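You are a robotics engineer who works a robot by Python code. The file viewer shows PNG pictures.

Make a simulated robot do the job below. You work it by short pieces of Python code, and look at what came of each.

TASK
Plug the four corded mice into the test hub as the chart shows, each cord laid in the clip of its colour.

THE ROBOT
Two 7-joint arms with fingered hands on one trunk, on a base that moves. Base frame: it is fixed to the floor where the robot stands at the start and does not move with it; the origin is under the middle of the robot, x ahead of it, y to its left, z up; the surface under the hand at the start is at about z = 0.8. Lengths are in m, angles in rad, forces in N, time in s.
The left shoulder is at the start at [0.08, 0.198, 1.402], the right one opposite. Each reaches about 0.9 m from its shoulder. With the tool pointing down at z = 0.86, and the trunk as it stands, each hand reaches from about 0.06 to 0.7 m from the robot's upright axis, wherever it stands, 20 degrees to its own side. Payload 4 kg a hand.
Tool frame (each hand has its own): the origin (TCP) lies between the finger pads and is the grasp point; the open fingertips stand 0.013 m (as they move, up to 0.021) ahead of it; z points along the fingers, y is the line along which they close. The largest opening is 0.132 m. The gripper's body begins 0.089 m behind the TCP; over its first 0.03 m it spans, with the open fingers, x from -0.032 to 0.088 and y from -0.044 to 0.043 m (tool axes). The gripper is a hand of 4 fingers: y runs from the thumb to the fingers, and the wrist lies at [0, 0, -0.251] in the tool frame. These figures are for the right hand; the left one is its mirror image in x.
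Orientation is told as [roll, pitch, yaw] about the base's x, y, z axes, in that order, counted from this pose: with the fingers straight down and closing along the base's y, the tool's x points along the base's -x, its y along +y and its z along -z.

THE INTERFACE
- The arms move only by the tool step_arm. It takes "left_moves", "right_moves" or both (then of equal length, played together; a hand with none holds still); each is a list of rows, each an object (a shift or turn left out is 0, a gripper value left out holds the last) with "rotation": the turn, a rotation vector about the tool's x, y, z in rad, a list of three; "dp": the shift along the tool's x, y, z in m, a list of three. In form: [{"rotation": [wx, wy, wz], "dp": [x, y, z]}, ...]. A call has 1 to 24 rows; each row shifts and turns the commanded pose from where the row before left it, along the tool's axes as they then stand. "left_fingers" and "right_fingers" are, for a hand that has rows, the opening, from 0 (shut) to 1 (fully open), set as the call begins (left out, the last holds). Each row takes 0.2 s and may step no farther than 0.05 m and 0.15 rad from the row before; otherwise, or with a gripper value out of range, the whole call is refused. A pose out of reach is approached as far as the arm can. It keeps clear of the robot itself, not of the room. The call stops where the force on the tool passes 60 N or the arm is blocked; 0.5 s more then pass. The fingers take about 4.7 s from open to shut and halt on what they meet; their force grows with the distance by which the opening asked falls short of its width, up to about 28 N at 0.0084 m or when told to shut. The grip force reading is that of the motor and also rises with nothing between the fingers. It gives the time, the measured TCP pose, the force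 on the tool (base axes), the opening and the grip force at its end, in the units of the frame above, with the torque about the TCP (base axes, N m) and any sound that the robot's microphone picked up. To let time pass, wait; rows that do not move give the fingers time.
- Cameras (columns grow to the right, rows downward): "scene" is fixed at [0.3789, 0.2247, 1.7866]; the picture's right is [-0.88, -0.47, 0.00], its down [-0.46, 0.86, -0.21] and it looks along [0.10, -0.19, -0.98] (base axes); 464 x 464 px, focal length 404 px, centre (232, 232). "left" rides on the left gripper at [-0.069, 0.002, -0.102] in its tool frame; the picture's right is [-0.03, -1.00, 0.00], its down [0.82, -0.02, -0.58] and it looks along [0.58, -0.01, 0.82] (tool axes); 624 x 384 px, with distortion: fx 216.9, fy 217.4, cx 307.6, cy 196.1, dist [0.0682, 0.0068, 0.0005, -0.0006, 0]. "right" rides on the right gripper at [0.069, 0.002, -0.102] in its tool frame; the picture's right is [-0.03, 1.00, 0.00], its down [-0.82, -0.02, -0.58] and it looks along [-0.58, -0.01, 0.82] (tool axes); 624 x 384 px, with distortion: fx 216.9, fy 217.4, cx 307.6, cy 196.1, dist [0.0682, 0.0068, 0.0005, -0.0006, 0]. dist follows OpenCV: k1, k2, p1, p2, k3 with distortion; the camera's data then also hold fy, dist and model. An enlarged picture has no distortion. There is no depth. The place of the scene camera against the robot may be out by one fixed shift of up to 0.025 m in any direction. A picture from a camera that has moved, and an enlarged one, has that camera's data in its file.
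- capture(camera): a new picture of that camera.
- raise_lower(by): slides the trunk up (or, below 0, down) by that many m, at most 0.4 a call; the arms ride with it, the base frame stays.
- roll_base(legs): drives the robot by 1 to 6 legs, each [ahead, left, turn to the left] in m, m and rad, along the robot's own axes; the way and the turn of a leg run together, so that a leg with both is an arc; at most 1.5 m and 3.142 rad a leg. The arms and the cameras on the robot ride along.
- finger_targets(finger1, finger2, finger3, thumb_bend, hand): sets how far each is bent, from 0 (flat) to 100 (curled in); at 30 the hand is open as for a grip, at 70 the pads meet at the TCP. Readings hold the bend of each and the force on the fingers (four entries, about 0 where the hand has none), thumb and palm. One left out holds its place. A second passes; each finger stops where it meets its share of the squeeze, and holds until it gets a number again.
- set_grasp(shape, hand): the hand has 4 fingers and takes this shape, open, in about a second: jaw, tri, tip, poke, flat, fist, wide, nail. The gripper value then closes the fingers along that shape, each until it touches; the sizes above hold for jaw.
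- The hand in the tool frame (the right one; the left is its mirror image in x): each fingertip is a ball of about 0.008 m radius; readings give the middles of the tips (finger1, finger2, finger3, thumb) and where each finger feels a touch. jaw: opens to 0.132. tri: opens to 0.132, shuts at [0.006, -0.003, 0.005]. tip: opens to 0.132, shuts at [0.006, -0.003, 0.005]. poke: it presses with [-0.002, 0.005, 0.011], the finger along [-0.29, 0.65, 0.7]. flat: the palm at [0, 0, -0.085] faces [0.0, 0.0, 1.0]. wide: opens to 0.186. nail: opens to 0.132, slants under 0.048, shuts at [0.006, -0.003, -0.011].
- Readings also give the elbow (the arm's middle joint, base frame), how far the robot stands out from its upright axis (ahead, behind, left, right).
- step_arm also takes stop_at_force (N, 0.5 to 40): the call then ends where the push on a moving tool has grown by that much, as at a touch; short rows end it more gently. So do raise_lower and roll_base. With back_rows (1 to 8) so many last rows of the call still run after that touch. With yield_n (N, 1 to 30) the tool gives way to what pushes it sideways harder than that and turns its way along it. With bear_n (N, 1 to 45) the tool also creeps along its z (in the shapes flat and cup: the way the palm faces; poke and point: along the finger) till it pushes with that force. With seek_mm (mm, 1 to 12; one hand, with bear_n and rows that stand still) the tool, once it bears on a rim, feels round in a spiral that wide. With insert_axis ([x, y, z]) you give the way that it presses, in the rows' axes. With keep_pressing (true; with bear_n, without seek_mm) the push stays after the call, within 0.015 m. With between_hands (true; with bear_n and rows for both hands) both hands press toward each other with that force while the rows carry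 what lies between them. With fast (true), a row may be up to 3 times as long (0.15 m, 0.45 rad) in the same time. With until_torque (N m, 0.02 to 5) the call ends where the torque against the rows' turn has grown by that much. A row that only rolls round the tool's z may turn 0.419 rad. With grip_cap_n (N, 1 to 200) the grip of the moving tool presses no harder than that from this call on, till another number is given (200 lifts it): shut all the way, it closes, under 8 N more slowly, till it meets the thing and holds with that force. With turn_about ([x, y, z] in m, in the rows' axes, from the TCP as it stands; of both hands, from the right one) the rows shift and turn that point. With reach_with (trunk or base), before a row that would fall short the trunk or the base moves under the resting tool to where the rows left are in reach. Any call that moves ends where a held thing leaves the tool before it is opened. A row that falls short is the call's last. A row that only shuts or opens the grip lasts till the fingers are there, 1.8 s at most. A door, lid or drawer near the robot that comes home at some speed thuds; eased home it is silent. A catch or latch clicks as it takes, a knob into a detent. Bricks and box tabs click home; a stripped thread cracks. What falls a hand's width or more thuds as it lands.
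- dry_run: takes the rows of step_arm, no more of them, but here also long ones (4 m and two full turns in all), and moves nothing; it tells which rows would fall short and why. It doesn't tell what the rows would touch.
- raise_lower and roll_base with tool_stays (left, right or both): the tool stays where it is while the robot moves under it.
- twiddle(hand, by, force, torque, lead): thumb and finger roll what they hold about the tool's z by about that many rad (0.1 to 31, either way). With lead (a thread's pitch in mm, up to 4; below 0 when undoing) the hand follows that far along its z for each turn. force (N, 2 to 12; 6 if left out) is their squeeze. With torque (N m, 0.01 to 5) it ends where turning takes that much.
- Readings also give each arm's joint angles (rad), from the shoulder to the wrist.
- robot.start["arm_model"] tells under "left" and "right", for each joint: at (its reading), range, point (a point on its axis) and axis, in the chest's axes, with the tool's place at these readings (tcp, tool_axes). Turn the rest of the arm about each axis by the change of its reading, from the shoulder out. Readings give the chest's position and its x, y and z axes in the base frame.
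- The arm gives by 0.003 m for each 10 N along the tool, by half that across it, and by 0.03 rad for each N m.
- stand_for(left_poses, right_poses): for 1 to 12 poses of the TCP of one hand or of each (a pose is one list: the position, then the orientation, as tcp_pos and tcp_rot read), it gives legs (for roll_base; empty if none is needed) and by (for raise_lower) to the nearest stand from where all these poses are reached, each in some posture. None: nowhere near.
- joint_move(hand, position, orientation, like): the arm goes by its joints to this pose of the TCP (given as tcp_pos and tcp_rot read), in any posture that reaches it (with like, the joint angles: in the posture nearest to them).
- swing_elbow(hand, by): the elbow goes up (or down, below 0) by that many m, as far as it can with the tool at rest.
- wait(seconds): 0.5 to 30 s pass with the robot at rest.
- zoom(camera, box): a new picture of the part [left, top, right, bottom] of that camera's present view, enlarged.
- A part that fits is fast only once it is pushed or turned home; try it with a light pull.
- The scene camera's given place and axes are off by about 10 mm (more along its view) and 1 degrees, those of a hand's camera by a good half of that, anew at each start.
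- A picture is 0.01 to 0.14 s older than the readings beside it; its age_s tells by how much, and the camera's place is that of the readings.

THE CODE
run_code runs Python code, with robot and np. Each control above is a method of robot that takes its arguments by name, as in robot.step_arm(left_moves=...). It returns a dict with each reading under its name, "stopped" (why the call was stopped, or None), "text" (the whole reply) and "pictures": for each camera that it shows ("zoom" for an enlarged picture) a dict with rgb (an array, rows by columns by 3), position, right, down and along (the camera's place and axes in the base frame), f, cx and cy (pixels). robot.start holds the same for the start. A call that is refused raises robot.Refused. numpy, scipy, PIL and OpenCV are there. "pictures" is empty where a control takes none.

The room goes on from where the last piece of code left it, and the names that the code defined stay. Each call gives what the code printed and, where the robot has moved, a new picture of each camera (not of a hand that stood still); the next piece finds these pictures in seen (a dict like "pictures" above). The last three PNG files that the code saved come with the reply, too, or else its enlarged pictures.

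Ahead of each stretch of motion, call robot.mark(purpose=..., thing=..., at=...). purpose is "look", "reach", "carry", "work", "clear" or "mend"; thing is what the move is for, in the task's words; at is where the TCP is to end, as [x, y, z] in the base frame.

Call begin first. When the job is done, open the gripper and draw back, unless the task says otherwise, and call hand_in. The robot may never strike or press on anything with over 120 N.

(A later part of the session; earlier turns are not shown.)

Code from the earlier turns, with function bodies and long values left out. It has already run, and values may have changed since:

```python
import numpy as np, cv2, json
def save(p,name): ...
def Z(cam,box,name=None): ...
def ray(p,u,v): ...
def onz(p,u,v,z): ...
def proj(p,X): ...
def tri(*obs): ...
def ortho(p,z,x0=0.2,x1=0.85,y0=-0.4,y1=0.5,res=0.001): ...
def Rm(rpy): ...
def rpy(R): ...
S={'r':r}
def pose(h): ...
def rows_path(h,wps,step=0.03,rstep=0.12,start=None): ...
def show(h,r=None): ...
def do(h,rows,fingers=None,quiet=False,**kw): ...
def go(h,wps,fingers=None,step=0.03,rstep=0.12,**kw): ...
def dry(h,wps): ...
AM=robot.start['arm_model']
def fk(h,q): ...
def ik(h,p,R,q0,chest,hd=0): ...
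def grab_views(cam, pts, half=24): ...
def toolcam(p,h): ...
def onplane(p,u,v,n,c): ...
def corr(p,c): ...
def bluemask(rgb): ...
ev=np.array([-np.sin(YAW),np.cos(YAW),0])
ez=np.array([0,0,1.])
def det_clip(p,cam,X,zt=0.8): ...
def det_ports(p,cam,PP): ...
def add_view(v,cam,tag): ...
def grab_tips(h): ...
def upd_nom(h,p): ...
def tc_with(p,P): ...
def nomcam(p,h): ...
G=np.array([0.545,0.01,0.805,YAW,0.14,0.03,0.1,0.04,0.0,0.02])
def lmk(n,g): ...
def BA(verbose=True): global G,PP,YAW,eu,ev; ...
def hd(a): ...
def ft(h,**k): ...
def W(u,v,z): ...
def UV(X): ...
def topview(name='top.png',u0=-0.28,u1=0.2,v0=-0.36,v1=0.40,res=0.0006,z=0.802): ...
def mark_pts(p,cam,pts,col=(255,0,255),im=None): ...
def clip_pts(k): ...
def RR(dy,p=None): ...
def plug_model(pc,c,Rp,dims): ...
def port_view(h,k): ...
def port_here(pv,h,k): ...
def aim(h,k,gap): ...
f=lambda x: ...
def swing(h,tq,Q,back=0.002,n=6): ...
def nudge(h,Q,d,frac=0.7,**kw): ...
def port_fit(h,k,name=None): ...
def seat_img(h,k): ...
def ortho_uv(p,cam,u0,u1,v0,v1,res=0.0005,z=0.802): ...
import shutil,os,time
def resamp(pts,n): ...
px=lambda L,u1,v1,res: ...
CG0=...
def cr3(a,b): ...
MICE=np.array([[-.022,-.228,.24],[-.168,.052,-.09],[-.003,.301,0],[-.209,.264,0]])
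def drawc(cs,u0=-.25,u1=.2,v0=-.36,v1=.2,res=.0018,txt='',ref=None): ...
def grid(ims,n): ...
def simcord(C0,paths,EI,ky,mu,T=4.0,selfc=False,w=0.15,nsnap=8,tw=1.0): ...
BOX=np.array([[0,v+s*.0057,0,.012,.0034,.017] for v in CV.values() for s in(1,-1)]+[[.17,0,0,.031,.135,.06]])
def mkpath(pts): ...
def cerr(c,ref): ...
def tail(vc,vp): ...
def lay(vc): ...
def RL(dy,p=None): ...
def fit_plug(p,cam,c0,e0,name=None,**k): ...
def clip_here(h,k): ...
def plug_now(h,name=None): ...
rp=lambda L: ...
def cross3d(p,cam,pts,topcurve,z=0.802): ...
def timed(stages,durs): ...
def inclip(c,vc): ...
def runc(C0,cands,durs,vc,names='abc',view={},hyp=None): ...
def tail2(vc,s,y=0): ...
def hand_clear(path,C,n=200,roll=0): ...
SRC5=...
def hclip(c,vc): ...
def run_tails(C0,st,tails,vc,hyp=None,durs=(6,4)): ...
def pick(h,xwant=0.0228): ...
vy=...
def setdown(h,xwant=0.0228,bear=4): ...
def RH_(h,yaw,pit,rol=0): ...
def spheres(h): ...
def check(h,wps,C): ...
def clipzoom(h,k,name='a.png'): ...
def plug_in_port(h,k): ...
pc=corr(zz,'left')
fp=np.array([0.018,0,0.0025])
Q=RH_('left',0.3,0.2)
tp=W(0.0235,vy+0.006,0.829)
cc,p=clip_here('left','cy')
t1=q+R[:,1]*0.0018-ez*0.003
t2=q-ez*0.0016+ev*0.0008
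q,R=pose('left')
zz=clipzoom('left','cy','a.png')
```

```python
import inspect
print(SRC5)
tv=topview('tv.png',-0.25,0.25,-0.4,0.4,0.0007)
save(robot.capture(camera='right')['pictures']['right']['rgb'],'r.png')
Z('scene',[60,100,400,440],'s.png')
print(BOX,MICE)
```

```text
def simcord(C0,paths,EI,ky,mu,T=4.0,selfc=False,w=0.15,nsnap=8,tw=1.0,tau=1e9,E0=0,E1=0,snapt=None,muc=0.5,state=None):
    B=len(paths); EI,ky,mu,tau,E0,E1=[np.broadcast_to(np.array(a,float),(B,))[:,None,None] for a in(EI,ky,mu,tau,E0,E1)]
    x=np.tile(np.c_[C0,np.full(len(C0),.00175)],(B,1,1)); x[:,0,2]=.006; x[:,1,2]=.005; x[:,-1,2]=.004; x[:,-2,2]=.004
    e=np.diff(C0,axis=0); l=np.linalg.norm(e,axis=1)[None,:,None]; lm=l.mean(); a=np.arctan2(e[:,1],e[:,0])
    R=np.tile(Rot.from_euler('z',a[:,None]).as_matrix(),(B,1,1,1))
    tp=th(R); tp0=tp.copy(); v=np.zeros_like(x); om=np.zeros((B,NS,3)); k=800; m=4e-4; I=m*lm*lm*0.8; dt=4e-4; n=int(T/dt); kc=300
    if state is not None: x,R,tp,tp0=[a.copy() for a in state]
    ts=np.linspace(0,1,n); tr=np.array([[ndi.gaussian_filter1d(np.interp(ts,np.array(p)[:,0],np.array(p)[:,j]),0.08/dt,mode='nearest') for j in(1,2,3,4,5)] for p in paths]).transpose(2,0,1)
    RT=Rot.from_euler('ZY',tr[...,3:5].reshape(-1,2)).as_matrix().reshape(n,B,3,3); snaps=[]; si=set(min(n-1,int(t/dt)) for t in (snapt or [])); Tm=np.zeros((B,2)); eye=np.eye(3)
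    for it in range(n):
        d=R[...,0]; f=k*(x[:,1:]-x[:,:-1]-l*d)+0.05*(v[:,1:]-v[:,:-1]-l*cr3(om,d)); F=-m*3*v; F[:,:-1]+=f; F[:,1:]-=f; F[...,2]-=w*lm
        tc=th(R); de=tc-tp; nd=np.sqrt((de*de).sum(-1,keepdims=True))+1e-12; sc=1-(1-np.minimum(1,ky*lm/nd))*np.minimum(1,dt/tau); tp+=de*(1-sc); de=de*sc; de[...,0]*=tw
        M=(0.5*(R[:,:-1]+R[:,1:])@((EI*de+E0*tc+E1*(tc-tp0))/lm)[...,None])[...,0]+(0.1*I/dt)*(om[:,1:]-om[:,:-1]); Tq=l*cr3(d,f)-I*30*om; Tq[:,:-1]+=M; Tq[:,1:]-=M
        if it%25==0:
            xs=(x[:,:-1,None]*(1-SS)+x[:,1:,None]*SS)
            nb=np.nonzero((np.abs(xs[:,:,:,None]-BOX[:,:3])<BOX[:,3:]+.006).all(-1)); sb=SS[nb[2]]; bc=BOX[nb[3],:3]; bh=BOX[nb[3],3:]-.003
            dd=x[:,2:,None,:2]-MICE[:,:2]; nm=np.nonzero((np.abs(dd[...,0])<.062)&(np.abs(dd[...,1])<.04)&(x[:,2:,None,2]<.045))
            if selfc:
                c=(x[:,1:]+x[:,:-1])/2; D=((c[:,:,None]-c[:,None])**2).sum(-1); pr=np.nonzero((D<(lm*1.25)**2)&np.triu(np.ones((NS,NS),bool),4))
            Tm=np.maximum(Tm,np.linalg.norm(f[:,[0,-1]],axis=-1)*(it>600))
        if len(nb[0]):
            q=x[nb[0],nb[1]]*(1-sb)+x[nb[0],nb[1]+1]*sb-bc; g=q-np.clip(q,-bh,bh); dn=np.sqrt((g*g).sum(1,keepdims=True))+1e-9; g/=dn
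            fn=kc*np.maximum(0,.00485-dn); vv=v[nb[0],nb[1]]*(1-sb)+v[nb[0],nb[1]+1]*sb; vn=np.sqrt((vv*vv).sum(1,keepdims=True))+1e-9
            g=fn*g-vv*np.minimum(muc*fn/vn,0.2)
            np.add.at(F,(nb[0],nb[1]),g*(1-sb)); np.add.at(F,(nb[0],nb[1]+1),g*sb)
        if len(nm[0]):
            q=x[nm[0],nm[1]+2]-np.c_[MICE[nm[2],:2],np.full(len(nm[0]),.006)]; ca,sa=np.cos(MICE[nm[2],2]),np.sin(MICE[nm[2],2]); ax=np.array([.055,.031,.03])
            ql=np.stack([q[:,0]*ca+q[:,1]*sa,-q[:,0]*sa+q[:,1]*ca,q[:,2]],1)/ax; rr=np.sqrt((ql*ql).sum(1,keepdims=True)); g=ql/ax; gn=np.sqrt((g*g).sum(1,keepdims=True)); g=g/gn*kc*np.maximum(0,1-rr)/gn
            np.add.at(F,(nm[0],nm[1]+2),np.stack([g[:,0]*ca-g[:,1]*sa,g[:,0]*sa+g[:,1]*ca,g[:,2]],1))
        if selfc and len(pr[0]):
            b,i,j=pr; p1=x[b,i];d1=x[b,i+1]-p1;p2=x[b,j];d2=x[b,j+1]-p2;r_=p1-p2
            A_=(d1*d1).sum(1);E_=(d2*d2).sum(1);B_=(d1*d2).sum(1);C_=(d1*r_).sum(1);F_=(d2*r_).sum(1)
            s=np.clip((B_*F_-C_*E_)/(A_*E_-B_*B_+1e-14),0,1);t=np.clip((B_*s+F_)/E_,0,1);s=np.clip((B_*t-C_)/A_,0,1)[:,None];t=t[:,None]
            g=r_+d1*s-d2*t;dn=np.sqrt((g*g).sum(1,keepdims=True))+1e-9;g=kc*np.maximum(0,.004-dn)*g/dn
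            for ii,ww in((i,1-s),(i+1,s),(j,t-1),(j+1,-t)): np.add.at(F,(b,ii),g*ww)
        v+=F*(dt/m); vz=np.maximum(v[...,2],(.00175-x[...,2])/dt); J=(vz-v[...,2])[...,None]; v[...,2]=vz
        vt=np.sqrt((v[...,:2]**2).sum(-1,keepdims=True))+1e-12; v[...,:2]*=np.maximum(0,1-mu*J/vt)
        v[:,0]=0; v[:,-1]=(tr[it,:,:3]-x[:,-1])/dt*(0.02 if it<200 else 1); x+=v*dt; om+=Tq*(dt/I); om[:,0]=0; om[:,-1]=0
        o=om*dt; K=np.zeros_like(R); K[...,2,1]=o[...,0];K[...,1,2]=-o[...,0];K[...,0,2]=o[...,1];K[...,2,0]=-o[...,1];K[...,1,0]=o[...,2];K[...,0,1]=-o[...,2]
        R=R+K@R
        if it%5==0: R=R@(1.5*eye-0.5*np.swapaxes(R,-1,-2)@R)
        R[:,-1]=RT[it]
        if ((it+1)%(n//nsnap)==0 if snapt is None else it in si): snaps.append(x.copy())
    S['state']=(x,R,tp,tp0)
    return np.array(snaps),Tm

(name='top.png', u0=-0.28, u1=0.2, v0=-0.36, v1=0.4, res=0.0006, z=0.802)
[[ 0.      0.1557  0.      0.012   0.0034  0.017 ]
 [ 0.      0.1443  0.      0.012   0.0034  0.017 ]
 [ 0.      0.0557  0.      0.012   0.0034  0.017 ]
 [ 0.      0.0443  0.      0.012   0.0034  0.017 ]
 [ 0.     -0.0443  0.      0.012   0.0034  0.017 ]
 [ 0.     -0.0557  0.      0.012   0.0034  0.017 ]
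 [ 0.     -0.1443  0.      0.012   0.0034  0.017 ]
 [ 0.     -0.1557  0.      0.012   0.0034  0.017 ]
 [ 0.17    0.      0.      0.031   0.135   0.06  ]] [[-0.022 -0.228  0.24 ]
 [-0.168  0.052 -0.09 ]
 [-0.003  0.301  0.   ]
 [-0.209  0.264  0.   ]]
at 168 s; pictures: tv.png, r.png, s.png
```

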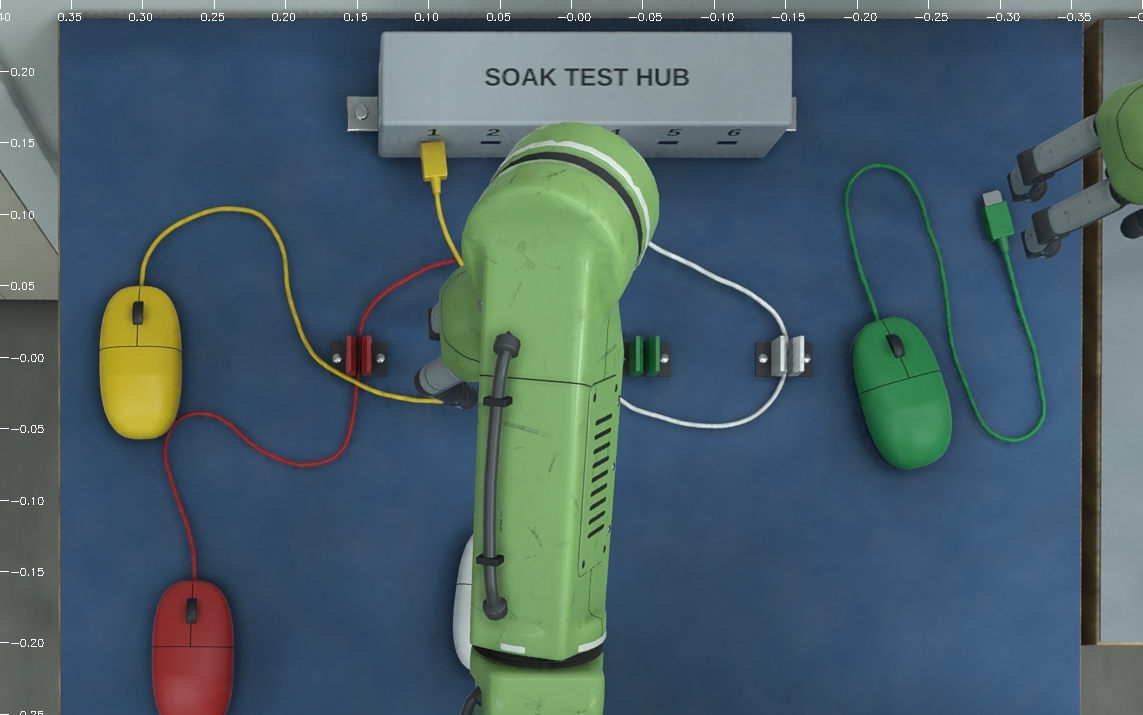

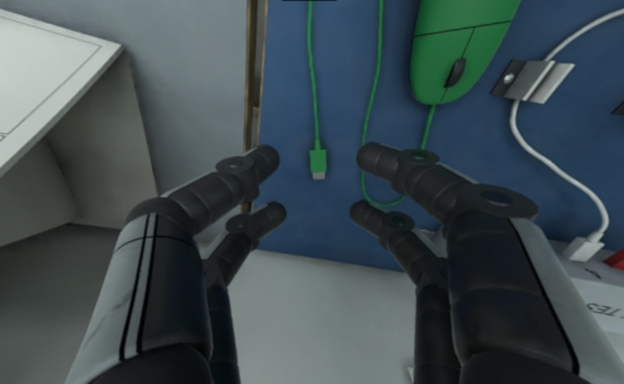

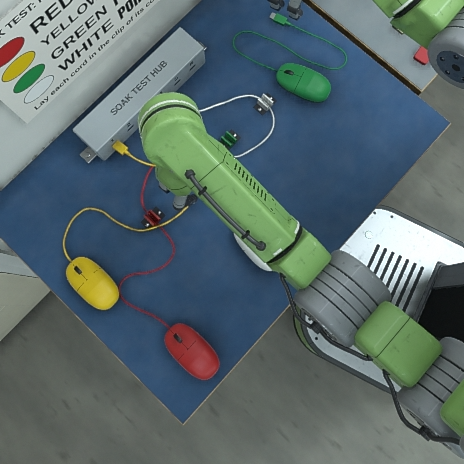

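```python
g0=(.073,-.304,.004,.267,0); gu=(.073,-.304,.03,.267,0)
vc=-.05
A=[[g0,gu,(.07,-.28,.12,.25,-.3),(.09,-.2,.38,.2,-1.0)],[(-.05,-.16,.3,.1,-.8),(-.2,-.14,.1,.2,-.2)],[(-.17,-.07,.05,.2,0),(-.08,-.05,.035,0,0),(-.022,-.05,.035,0,0)]]
B=[[g0,gu,(.09,-.28,.11,.25,-.2),(.12,-.1,.22,.4,-.6),(.11,.08,.25,.5,-.6)],[(-.05,.03,.18,.3,-.4),(-.13,-.03,.07,.1,0)],[(-.08,-.05,.035,0,0),(-.022,-.05,.035,0,0)]]
C=[[g0,gu,(.04,-.29,.1,.25,0),(-.1,-.2,.1,.3,0)],[(-.17,-.1,.08,.3,0)],[(-.12,-.055,.04,.1,0),(-.022,-.05,.035,0,0)]]
t0=time.time()
sn,Tm=runc(CG0,[A,B,C],(5,4,4),vc,view=dict(u0=-.28,u1=.2,v0=-.36,v1=.15,res=.0018))
print(time.time()-t0,Tm)
```

```text
0 [['out', 'out', 'out'], ['out', 'out', 'out'], ['out', 'out', 'out'], ['out', 'out', 'out']]
1 [['out', 'out', 'out'], ['out', 'out', 'out'], ['out', 'out', 'out'], ['out', 'out', 'out']]
2 [['out', 'out', 'out'], ['out', 'out', 'out'], ['out', 'out', 'out'], ['out', 'out', 'out']]
11.177783727645874 [[0.072  0.0822]
 [0.1012 0.1158]
 [0.0738 0.0846]
 [0.077  0.091 ]
 [0.0357 0.072 ]
 [0.074  0.1468]
 [0.042  0.0809]
 [0.0465 0.084 ]
 [0.0423 0.0689]
 [0.0881 0.122 ]
 [0.0396 0.0732]
 [0.0571 0.0877]]
at 168 s; pictures: a.png, b.png, c.png
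```

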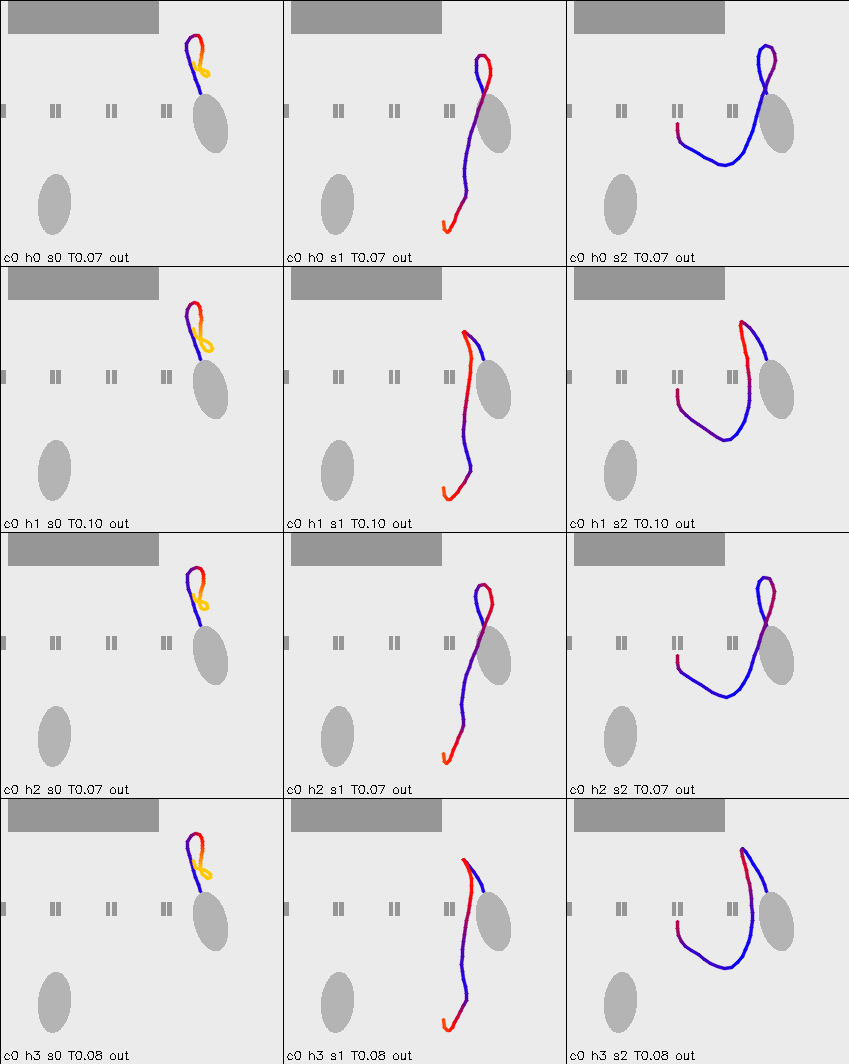

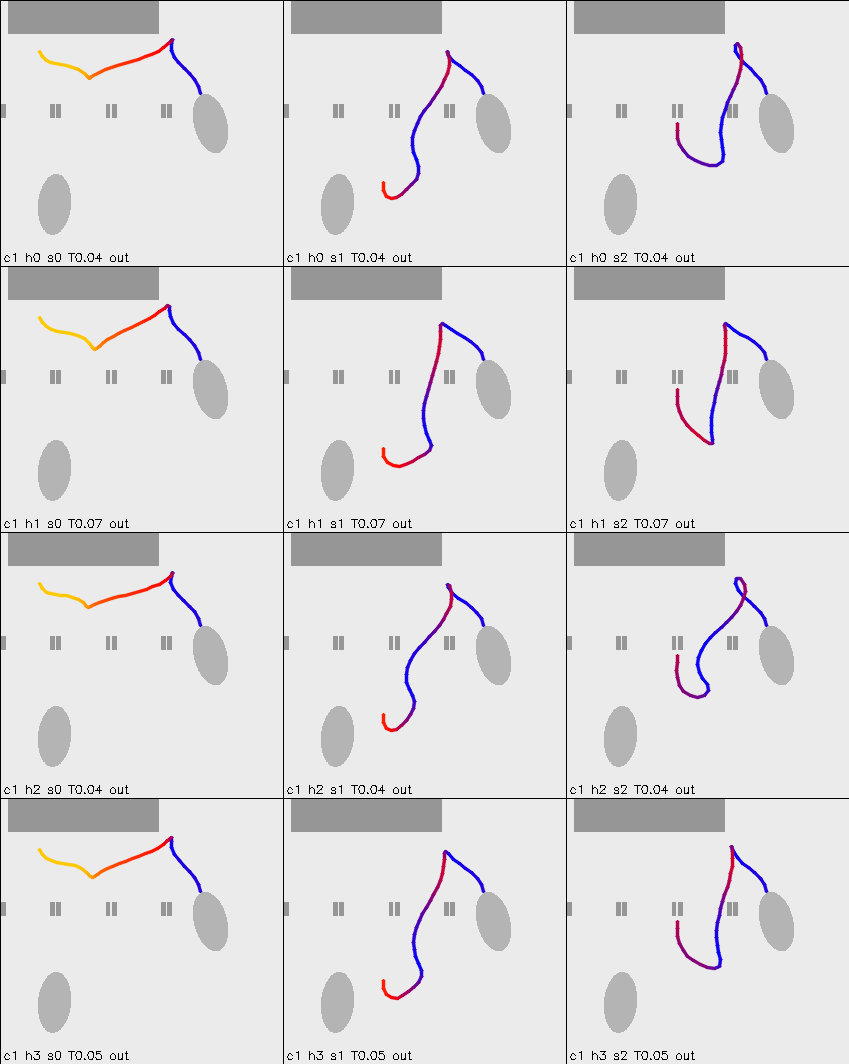

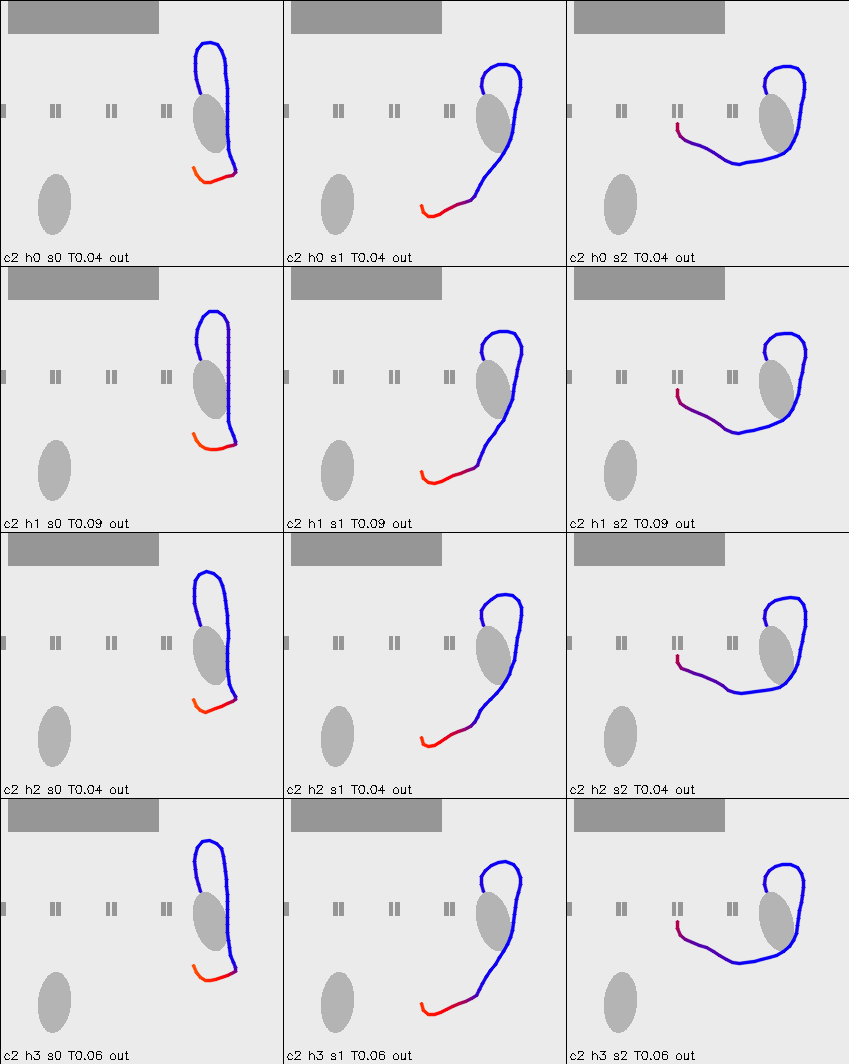

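```python
end=[(-.09,-.055,.035,0,0),(-.022,-.05,.035,0,0)]
TL=tail2(vc,-1,.0)
D=[[g0,gu,(.075,-.28,.12,.25,-.2),(.08,-.2,.22,.3,-.5),(.06,-.0,.22,.4,-.5)],[(-.1,-.06,.22,.3,-.5),(-.2,-.13,.16,.3,-.3),(-.19,-.14,.08,.3,0)],[(-.15,-.08,.045,.2,0)]+end]+TL
E=[[g0,gu,(.07,-.28,.12,.25,-.2),(.05,-.2,.27,.3,-.5),(-.05,-.08,.28,.4,-.5)],[(-.18,-.08,.22,.4,-.4),(-.16,-.13,.07,.4,0)],[(-.13,-.08,.045,.2,0)]+end]+TL
F=[[g0,gu,(.07,-.28,.12,.25,-.2),(.06,-.2,.22,.5,-.5),(.0,.05,.22,1.0,-.4)],[(-.1,.03,.17,1.2,-.3),(-.2,-.1,.14,1.2,-.2),(-.16,-.13,.06,1.0,0)],[(-.13,-.08,.04,.5,0)]+end]+TL
t0=time.time()
VW=dict(u0=-.25,u1=.2,v0=-.3,v1=.08,res=.0018)
sn,Tm=runc(CG0,[D,E,F],(5,4,3,8,3.5,6),vc,view=VW)
print(time.time()-t0,Tm)
print(G,W(-.2,-.14,.9),S['r']['chest_pos'] if 'chest_pos' in S['r'] else list(S['r'].keys()))
```

```text
0 [['in 7-11', 'in 7-8', 'in 7-11'], ['in 8-11', 'out', 'out'], ['in 5-11', 'out', 'out'], ['in 8-11', 'in 12-13', 'out']]
1 [['in 7-11', 'in 6-7', 'in 4-7'], ['in 8-11', 'out', 'out'], ['in 6-11', 'in 18-20', 'out'], ['in 8-11', 'in 12-12', 'out']]
2 [['in 7-11', 'in 7-8', 'in 7-11'], ['in 9-11', 'out', 'out'], ['in 6-11', 'out', 'out'], ['in 8-11', 'in 13-14', 'out']]
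28.12956976890564 [[0.0544 0.1252]
 [0.0984 0.2428]
 [0.0544 0.1226]
 [0.0681 0.1459]
 [0.0454 0.0904]
 [0.0842 0.2137]
 [0.045  0.1285]
 [0.0564 0.1354]
 [0.0335 0.098 ]
 [0.0704 0.2815]
 [0.0324 0.1409]
 [0.046  0.1734]]
[ 0.5458  0.0049  0.8    -0.2759  0.1393  0.0315  0.0995  0.0401 -0.0001
  0.0197] [ 0.3153 -0.0753  0.9   ] ['stopped', 'text', 'clock', 'left_tcp_pos', 'left_tcp_rot', 'left_force', 'left_moment', 'left_finger_gap', 'left_grip_force', 'left_shape', 'left_bend', 'left_finger forces', 'left_fingertips', 'left_joint angles', 'left_elbow', 'right_tcp_pos', 'right_tcp_rot', 'right_force', 'right_moment', 'right_finger_gap', 'right_grip_force', 'right_shape', 'right_bend', 'right_finger forces', 'right_fingertips', 'right_joint angles', 'right_elbow', "left joints allow a turn about the tool's z of", 'trunk travel left (down, up)', 'robot x, y, heading', 'stands out', 'chest position', 'chest axes', 'pictures']
at 168 s; pictures: a.png, b.png, c.png
```

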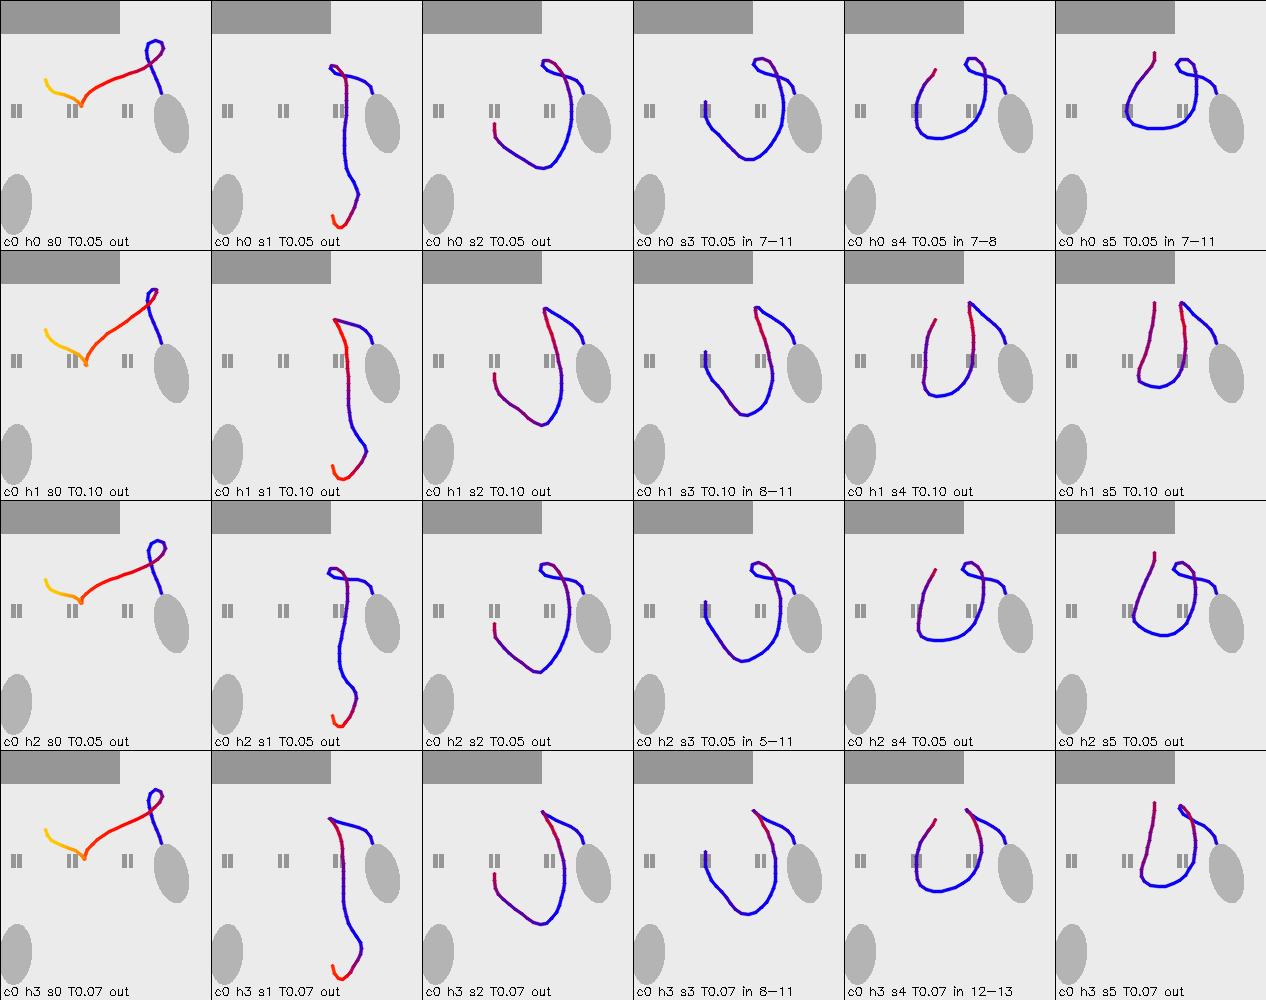

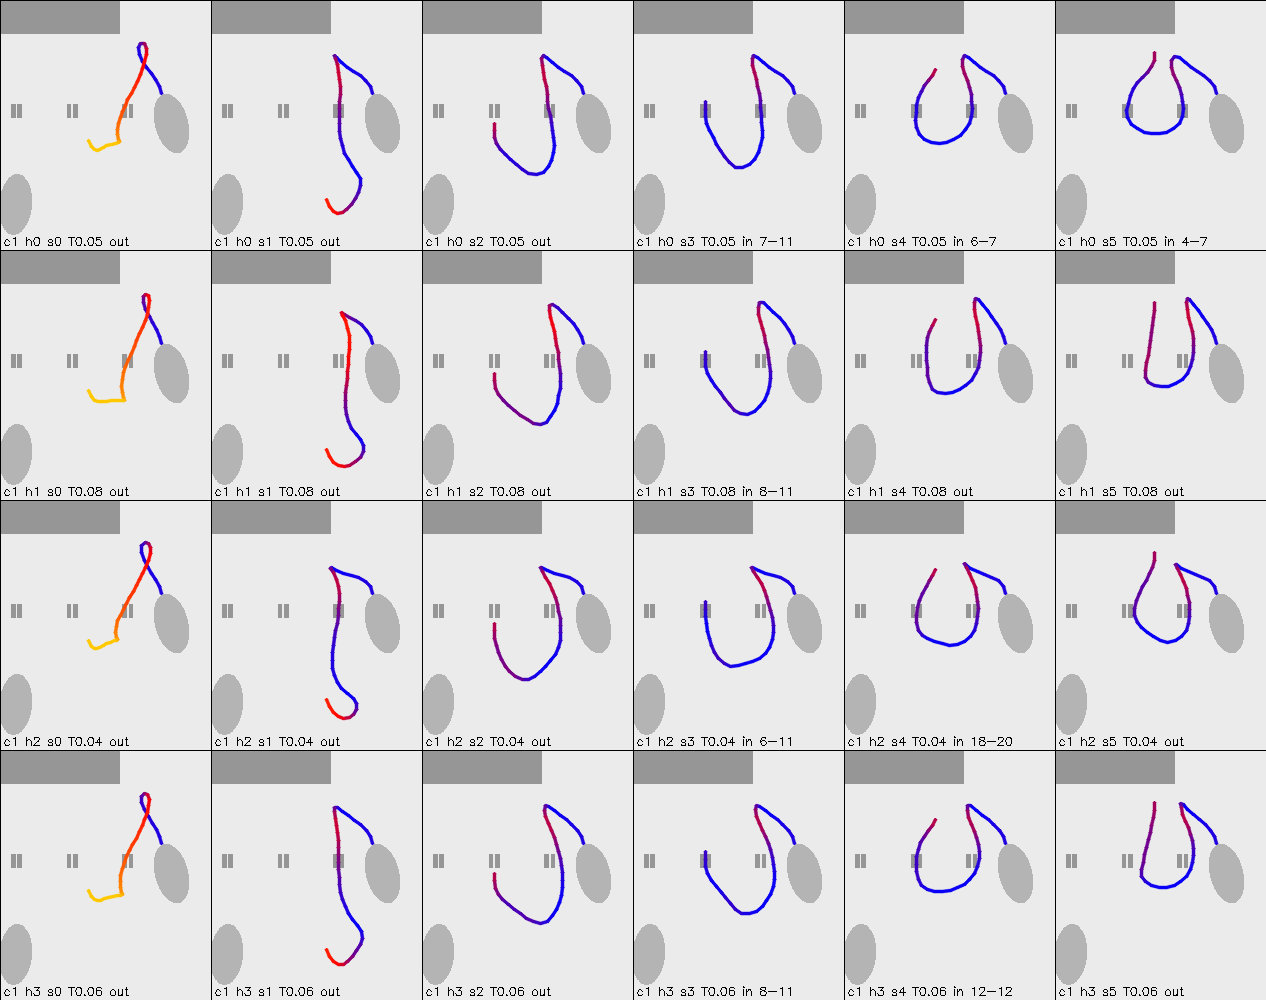

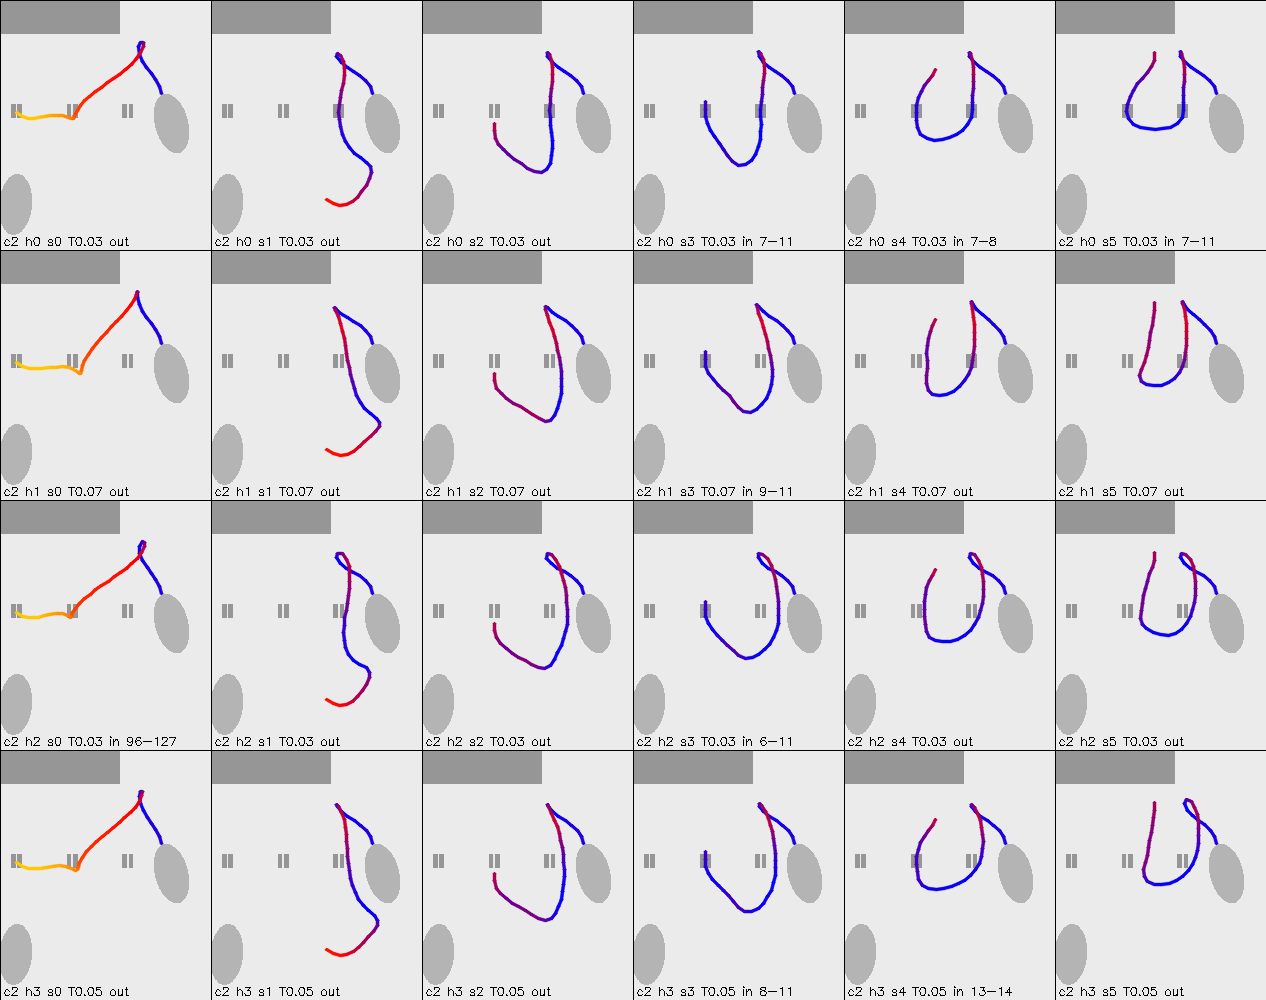

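```python
YW=[(.020,.052,.8225,.25,-.25,0),(.025,.0525,.825,.22,-.45,0),(.034,.054,.826,.2,-.6,0),(.041,.0555,.8265,.2,-.66,0),(.049,.058,.832,.22,-.68,-.05),(.058,.066,.837,.28,-.68,-.12),(.068,.082,.8445,.3,-.62,-.2),(.082,.097,.8435,.2,-.52,-.2),(.091,.1,.838,.1,-.35,-.1),(.093,.1,.837,0,0,0)]
tw_=[(u-.0065*np.sin(p),-v,z-.8-.0065*np.cos(p),-y,p) for u,v,z,y,p,r in YW]
TG=[[(-.022,vc,.022,0,0),(-.022,vc,.022,0,0),(-.022,vc,.028,0,0),(.017,vc,.026,-.2,.04),(.017,vc,.0105,-.26,.04)],tw_[:8],tw_[8:]+[(.093,-.1,.0315,0,0),(.105,-.1,.0315,0,0)]]
A=[[g0,gu,(.07,-.28,.12,.25,-.2),(.05,-.2,.27,.3,-.5),(-.05,-.1,.3,.4,-.5)],[(-.24,-.13,.26,.4,-.5),(-.24,-.14,.08,.4,0)],[(-.2,-.07,.045,.2,0)]+end]+TG
B=[[g0,gu,(.07,-.28,.12,.25,-.2),(.05,-.2,.25,.6,-.5),(-.05,-.1,.27,1.1,-.5)],[(-.25,-.12,.25,1.6,-.5),(-.25,-.13,.06,1.6,0)],[(-.22,-.07,.035,.8,0),(-.16,-.05,.035,.3,0)]+end]+TG
C=[[g0,gu,(.07,-.28,.12,.25,-.2),(.06,-.2,.22,.5,-.5),(.04,.15,.22,1.2,-.4)],[(-.15,.05,.2,1.5,-.3),(-.25,-.12,.2,1.6,-.3),(-.23,-.13,.06,1.6,0)],[(-.2,-.07,.035,.8,0),(-.16,-.05,.035,.3,0)]+end]+TG
t0=time.time()
VW=dict(u0=-.3,u1=.16,v0=-.3,v1=.08,res=.0018)
sn,Tm=runc(CG0,[A,B,C],(5,4,3,8,7,6),vc,view=VW)
print(time.time()-t0,Tm)
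print(S['r']['text'])
```

```text
0 [['in 7-11', 'in 8-9', 'in 6-8'], ['in 7-11', 'out', 'out'], ['in 6-11', 'in 11-13', 'in 8-11'], ['in 8-11', 'in 12-13', 'out']]
1 [['in 8-11', 'in 8-9', 'in 6-8'], ['in 8-11', 'out', 'out'], ['in 7-11', 'in 19-22', 'out'], ['in 8-11', 'out', 'out']]
2 [['in 8-11', 'in 9-9', 'in 8-9'], ['in 9-11', 'out', 'out'], ['in 7-11', 'out', 'out'], ['in 8-11', 'out', 'out']]
28.61887764930725 [[0.065  1.2193]
 [0.1351 1.2817]
 [0.0613 1.1829]
 [0.0862 1.2335]
 [0.0616 1.1838]
 [0.1217 1.2087]
 [0.0616 1.1447]
 [0.0794 1.1886]
 [0.0515 1.1868]
 [0.1026 1.2335]
 [0.0589 1.1459]
 [0.0673 1.2082]]
clock: 167.8
left_tcp_pos: [0.5416, 0.0668, 0.8647]
left_tcp_rot: [-0.004, -0.048, 2.91]
left_force: [0.0, -0.6, 0.0]
left_moment: [0.02, -0.01, -0.01]
left_finger_gap: 0.027
left_grip_force: 0.1
left_shape: fingers
left_bend: [62.0, 70.0, 70.0, 62.0]
left_finger forces: [0.0, 0.1, 0.0, 0.0, 0.0, 0.0]
left_fingertips: [[-0.0178, 0.0209, 0.0048], [0.0181, 0.0081, 0.0051], [0.0191, -0.0076, 0.0043], [-0.0177, -0.0205, 0.0056]]
left_joint angles: [-0.278, 0.145, 0.983, 0.803, 2.075, 2.601, 0.55]
left_elbow: [0.267, 0.1444, 1.0445]
right_tcp_pos: [0.5334, -0.3074, 0.9076]
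right_tcp_rot: [0.0, 0.055, -0.049]
right_force: [0.4, 1.3, 0.3]
right_moment: [0.02, -0.01, 0.03]
right_finger_gap: 0.0397
right_grip_force: 0.0
right_shape: jaw
right_bend: [58.0, 58.0, 58.0, 58.0]
right_finger forces: [0.1, 0.0, 0.0, 0.0, 0.1, 0.0]
right_fingertips: [[0.0183, 0.0279, 0.0053], [-0.0176, 0.028, 0.0057], [-0.0181, -0.0272, 0.0051], [0.0177, -0.0272, 0.0047]]
right_joint angles: [0.23, 0.031, 1.4, 0.473, 2.098, 2.559, 0.356]
right_elbow: [0.2547, -0.2391, 1.0937]
left joints allow a turn about the tool's z of: [3.84, -2.618]
trunk travel left (down, up): [-0.659, 0.181]
robot x, y, heading: [0.0013, -0.0008, 0.002]
stands out: [0.616, 0.275, 0.281, 0.373]
chest position: [0.0035, -0.0005, 1.2505]
chest axes: [[1.0, 0.0, -0.0025], [0.0, 1.0, 0.0007], [0.0025, -0.0007, 1.0]]
at 168 s; pictures: a.png, b.png, c.png
```

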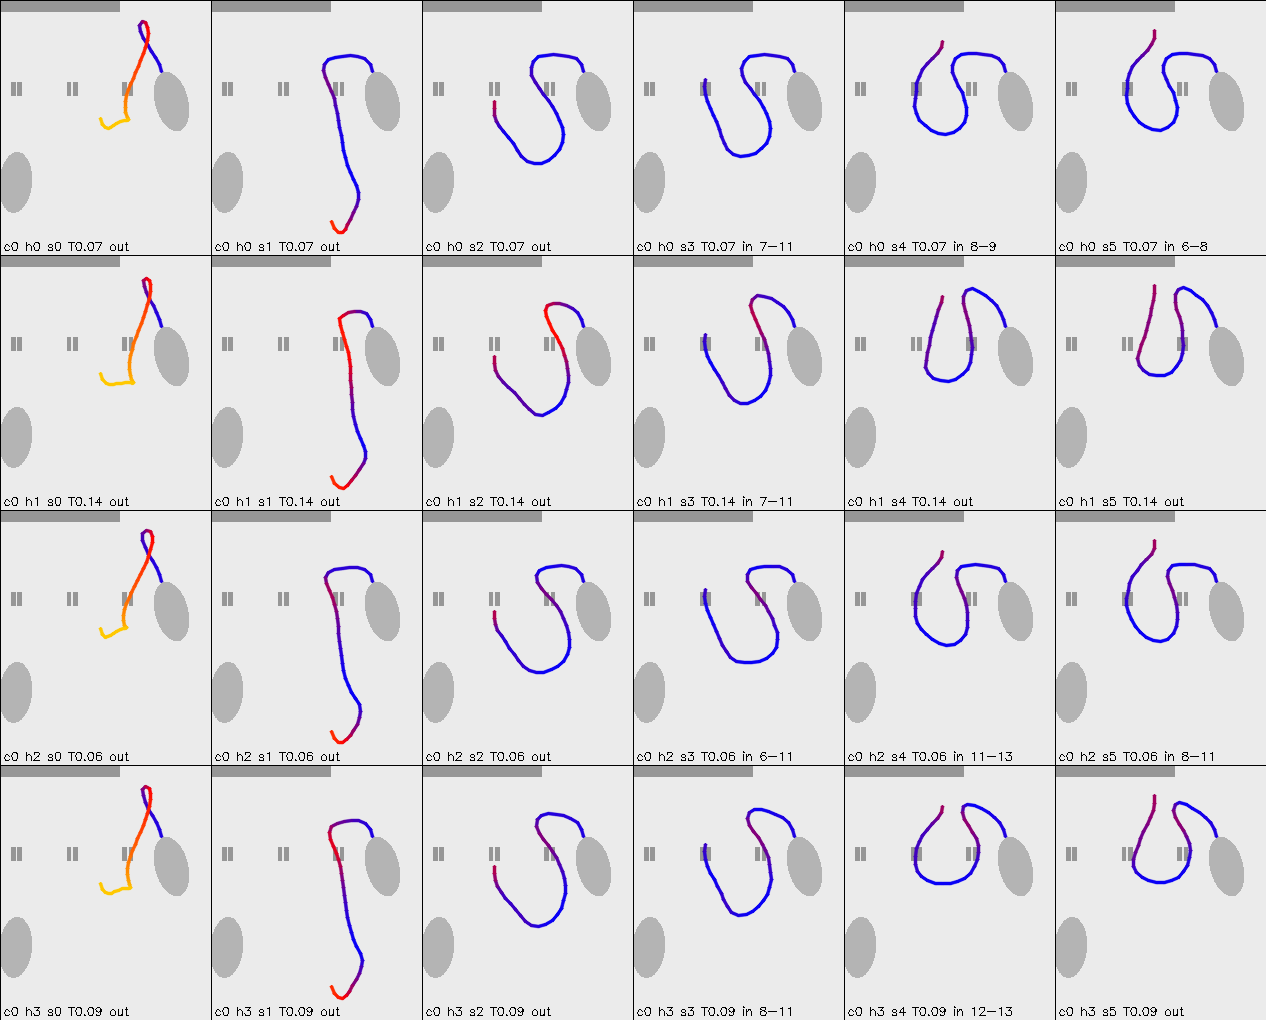

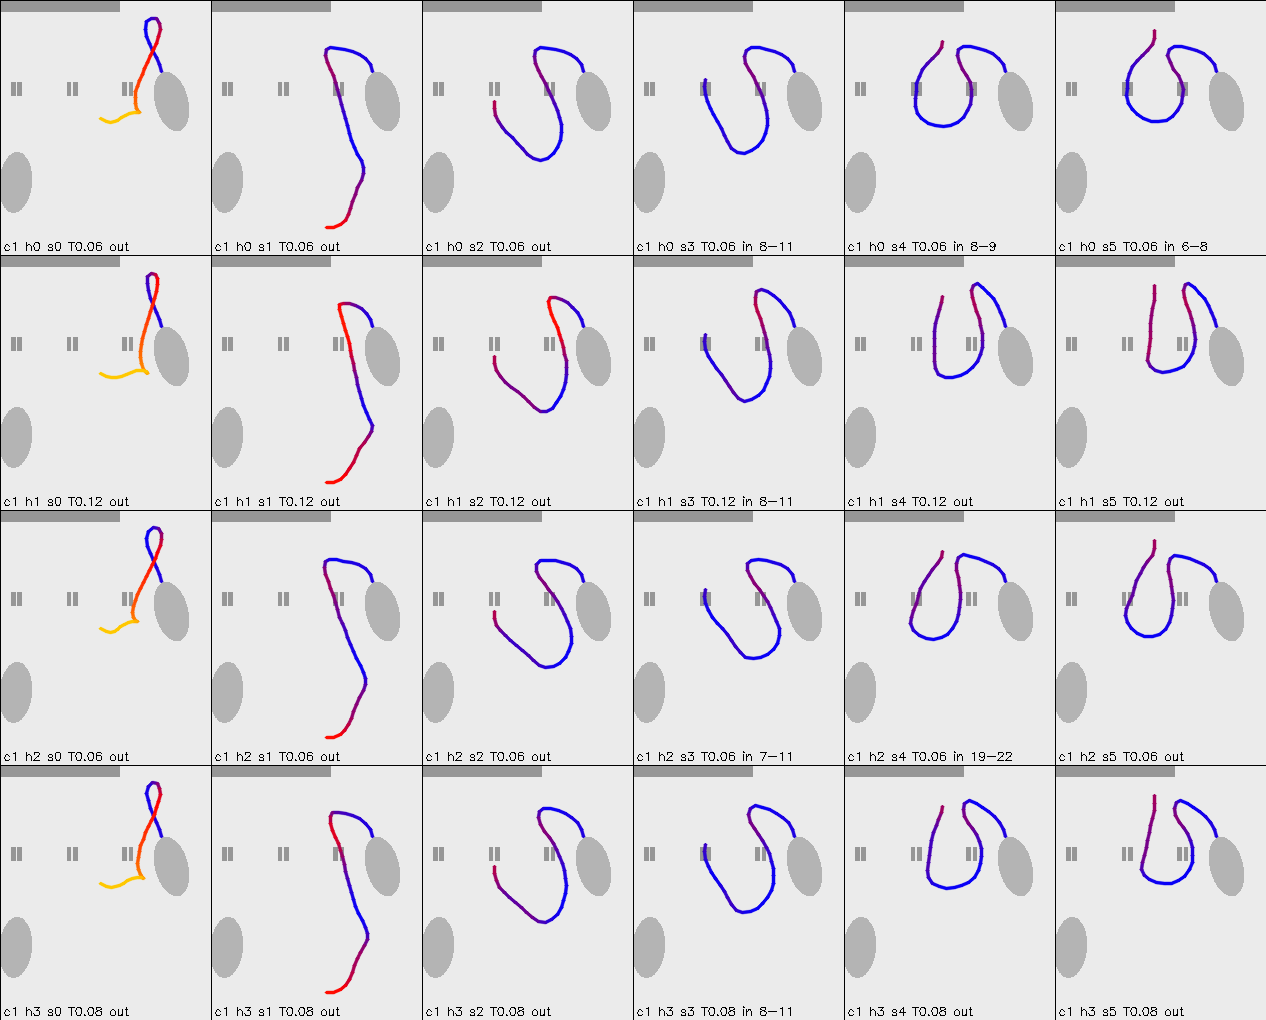

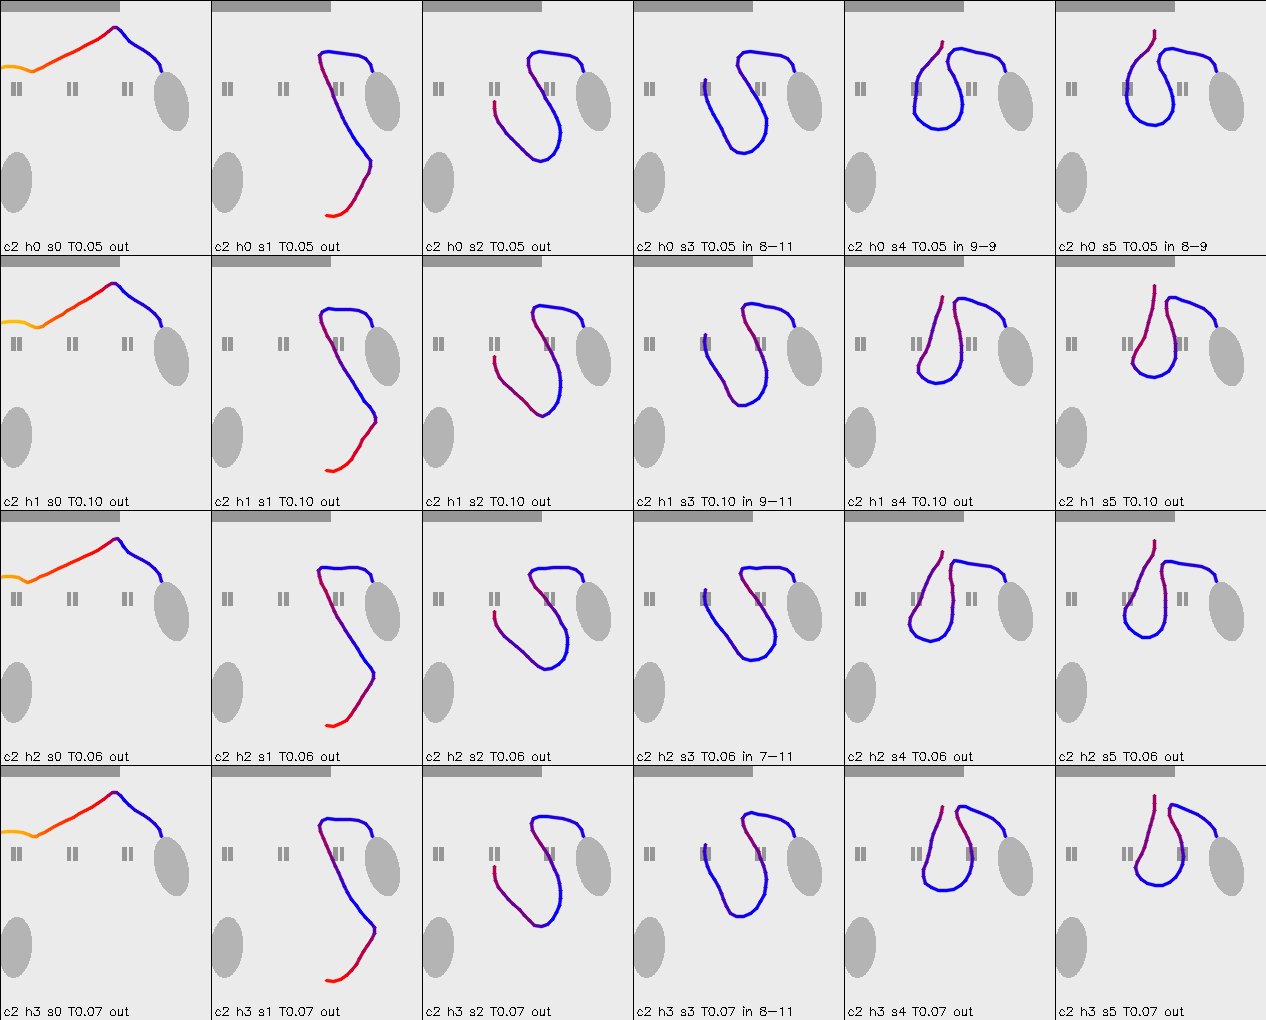

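```python
def candG(v0,v1,u2,v2,v3,zt=.275,p=0,y=.2):
    return [[g0,gu,(.07,v0,.105,.25,0),(.07,v0,zt,.25,0)],[(.0,v1,zt,y,p),(u2,v2,zt,y,0)],[(u2,v2,zt-.17,y,0)],[(u2+.05,v3,.05,y*.5,0)]+end]+TG
cs_=[candG(-.28,-.18,-.24,-.2,-.1),candG(-.28,-.13,-.24,-.22,-.1),candG(-.28,-.16,-.26,-.17,-.07)]
t0=time.time()
sn,Tm=runc(CG0,cs_,(5,4,3,4,8,7,6),vc,view=dict(u0=-.3,u1=.16,v0=-.32,v1=.02,res=.0018))
print(time.time()-t0,Tm[:,0])
print([j['range'] for j in AM['right']['joints']] if 'joints' in AM['right'] else AM['right'])
```

```text
0 [['in 6-11', 'out', 'out'], ['in 7-11', 'out', 'out'], ['in 4-11', 'out', 'out'], ['in 7-11', 'in 12-12', 'out']]
1 [['in 5-11', 'in 7-8', 'in 4-6'], ['in 7-11', 'out', 'out'], ['in 4-11', 'out', 'out'], ['in 7-11', 'in 12-12', 'out']]
2 [['in 6-11', 'in 6-6', 'in 5-6'], ['in 7-11', 'out', 'out'], ['in 4-11', 'in 12-13', 'in 7-11'], ['in 8-11', 'in 11-12', 'out']]
32.57523775100708 [0.0929 0.1821 0.0814 0.1195 0.0915 0.1885 0.0839 0.1231 0.1101 0.2266
 0.0996 0.1495]
{'at': [-0.36163, -0.78348, 1.64585, 1.19869, 1.84883, 2.86007, 0.63897], 'range': [[-1.8675, 1.8675], [-1.15192, 2.16421], [-0.45379, 1.65806], [0.03491, 2.56563], [-2.86234, 2.86234], [-2.86234, 2.86234], [-3.00197, 3.00197]], 'point': [[0.0787, -0.1978, 0.1002], [0.0788, -0.1978, 0.0002], [-0.0319, -0.2397, -0.1189], [0.1094, -0.1863, -0.2007], [0.2058, -0.1498, -0.1864], [0.3769, -0.085, -0.0886], [0.377, -0.0849, -0.1586]], 'axis': [[0.0008, 0.0002, -1.0], [0.3538, -0.9353, 0.0001], [0.3538, -0.9353, 0.0001], [0.3538, -0.9353, 0.0001], [0.8248, 0.312, 0.4715], [0.6957, 0.5172, -0.4985], [0.0009, 0.002, -1.0]], 'slides': [False, False, False, False, False, False, False], 'tcp': [0.3771, -0.0845, -0.34], 'tool_axes': [[-1.0, 0.0003, -0.0009], [0.0003, 1.0, 0.002], [0.0009, 0.002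, -1.0]]}
at 168 s; pictures: a.png, b.png, c.png
```

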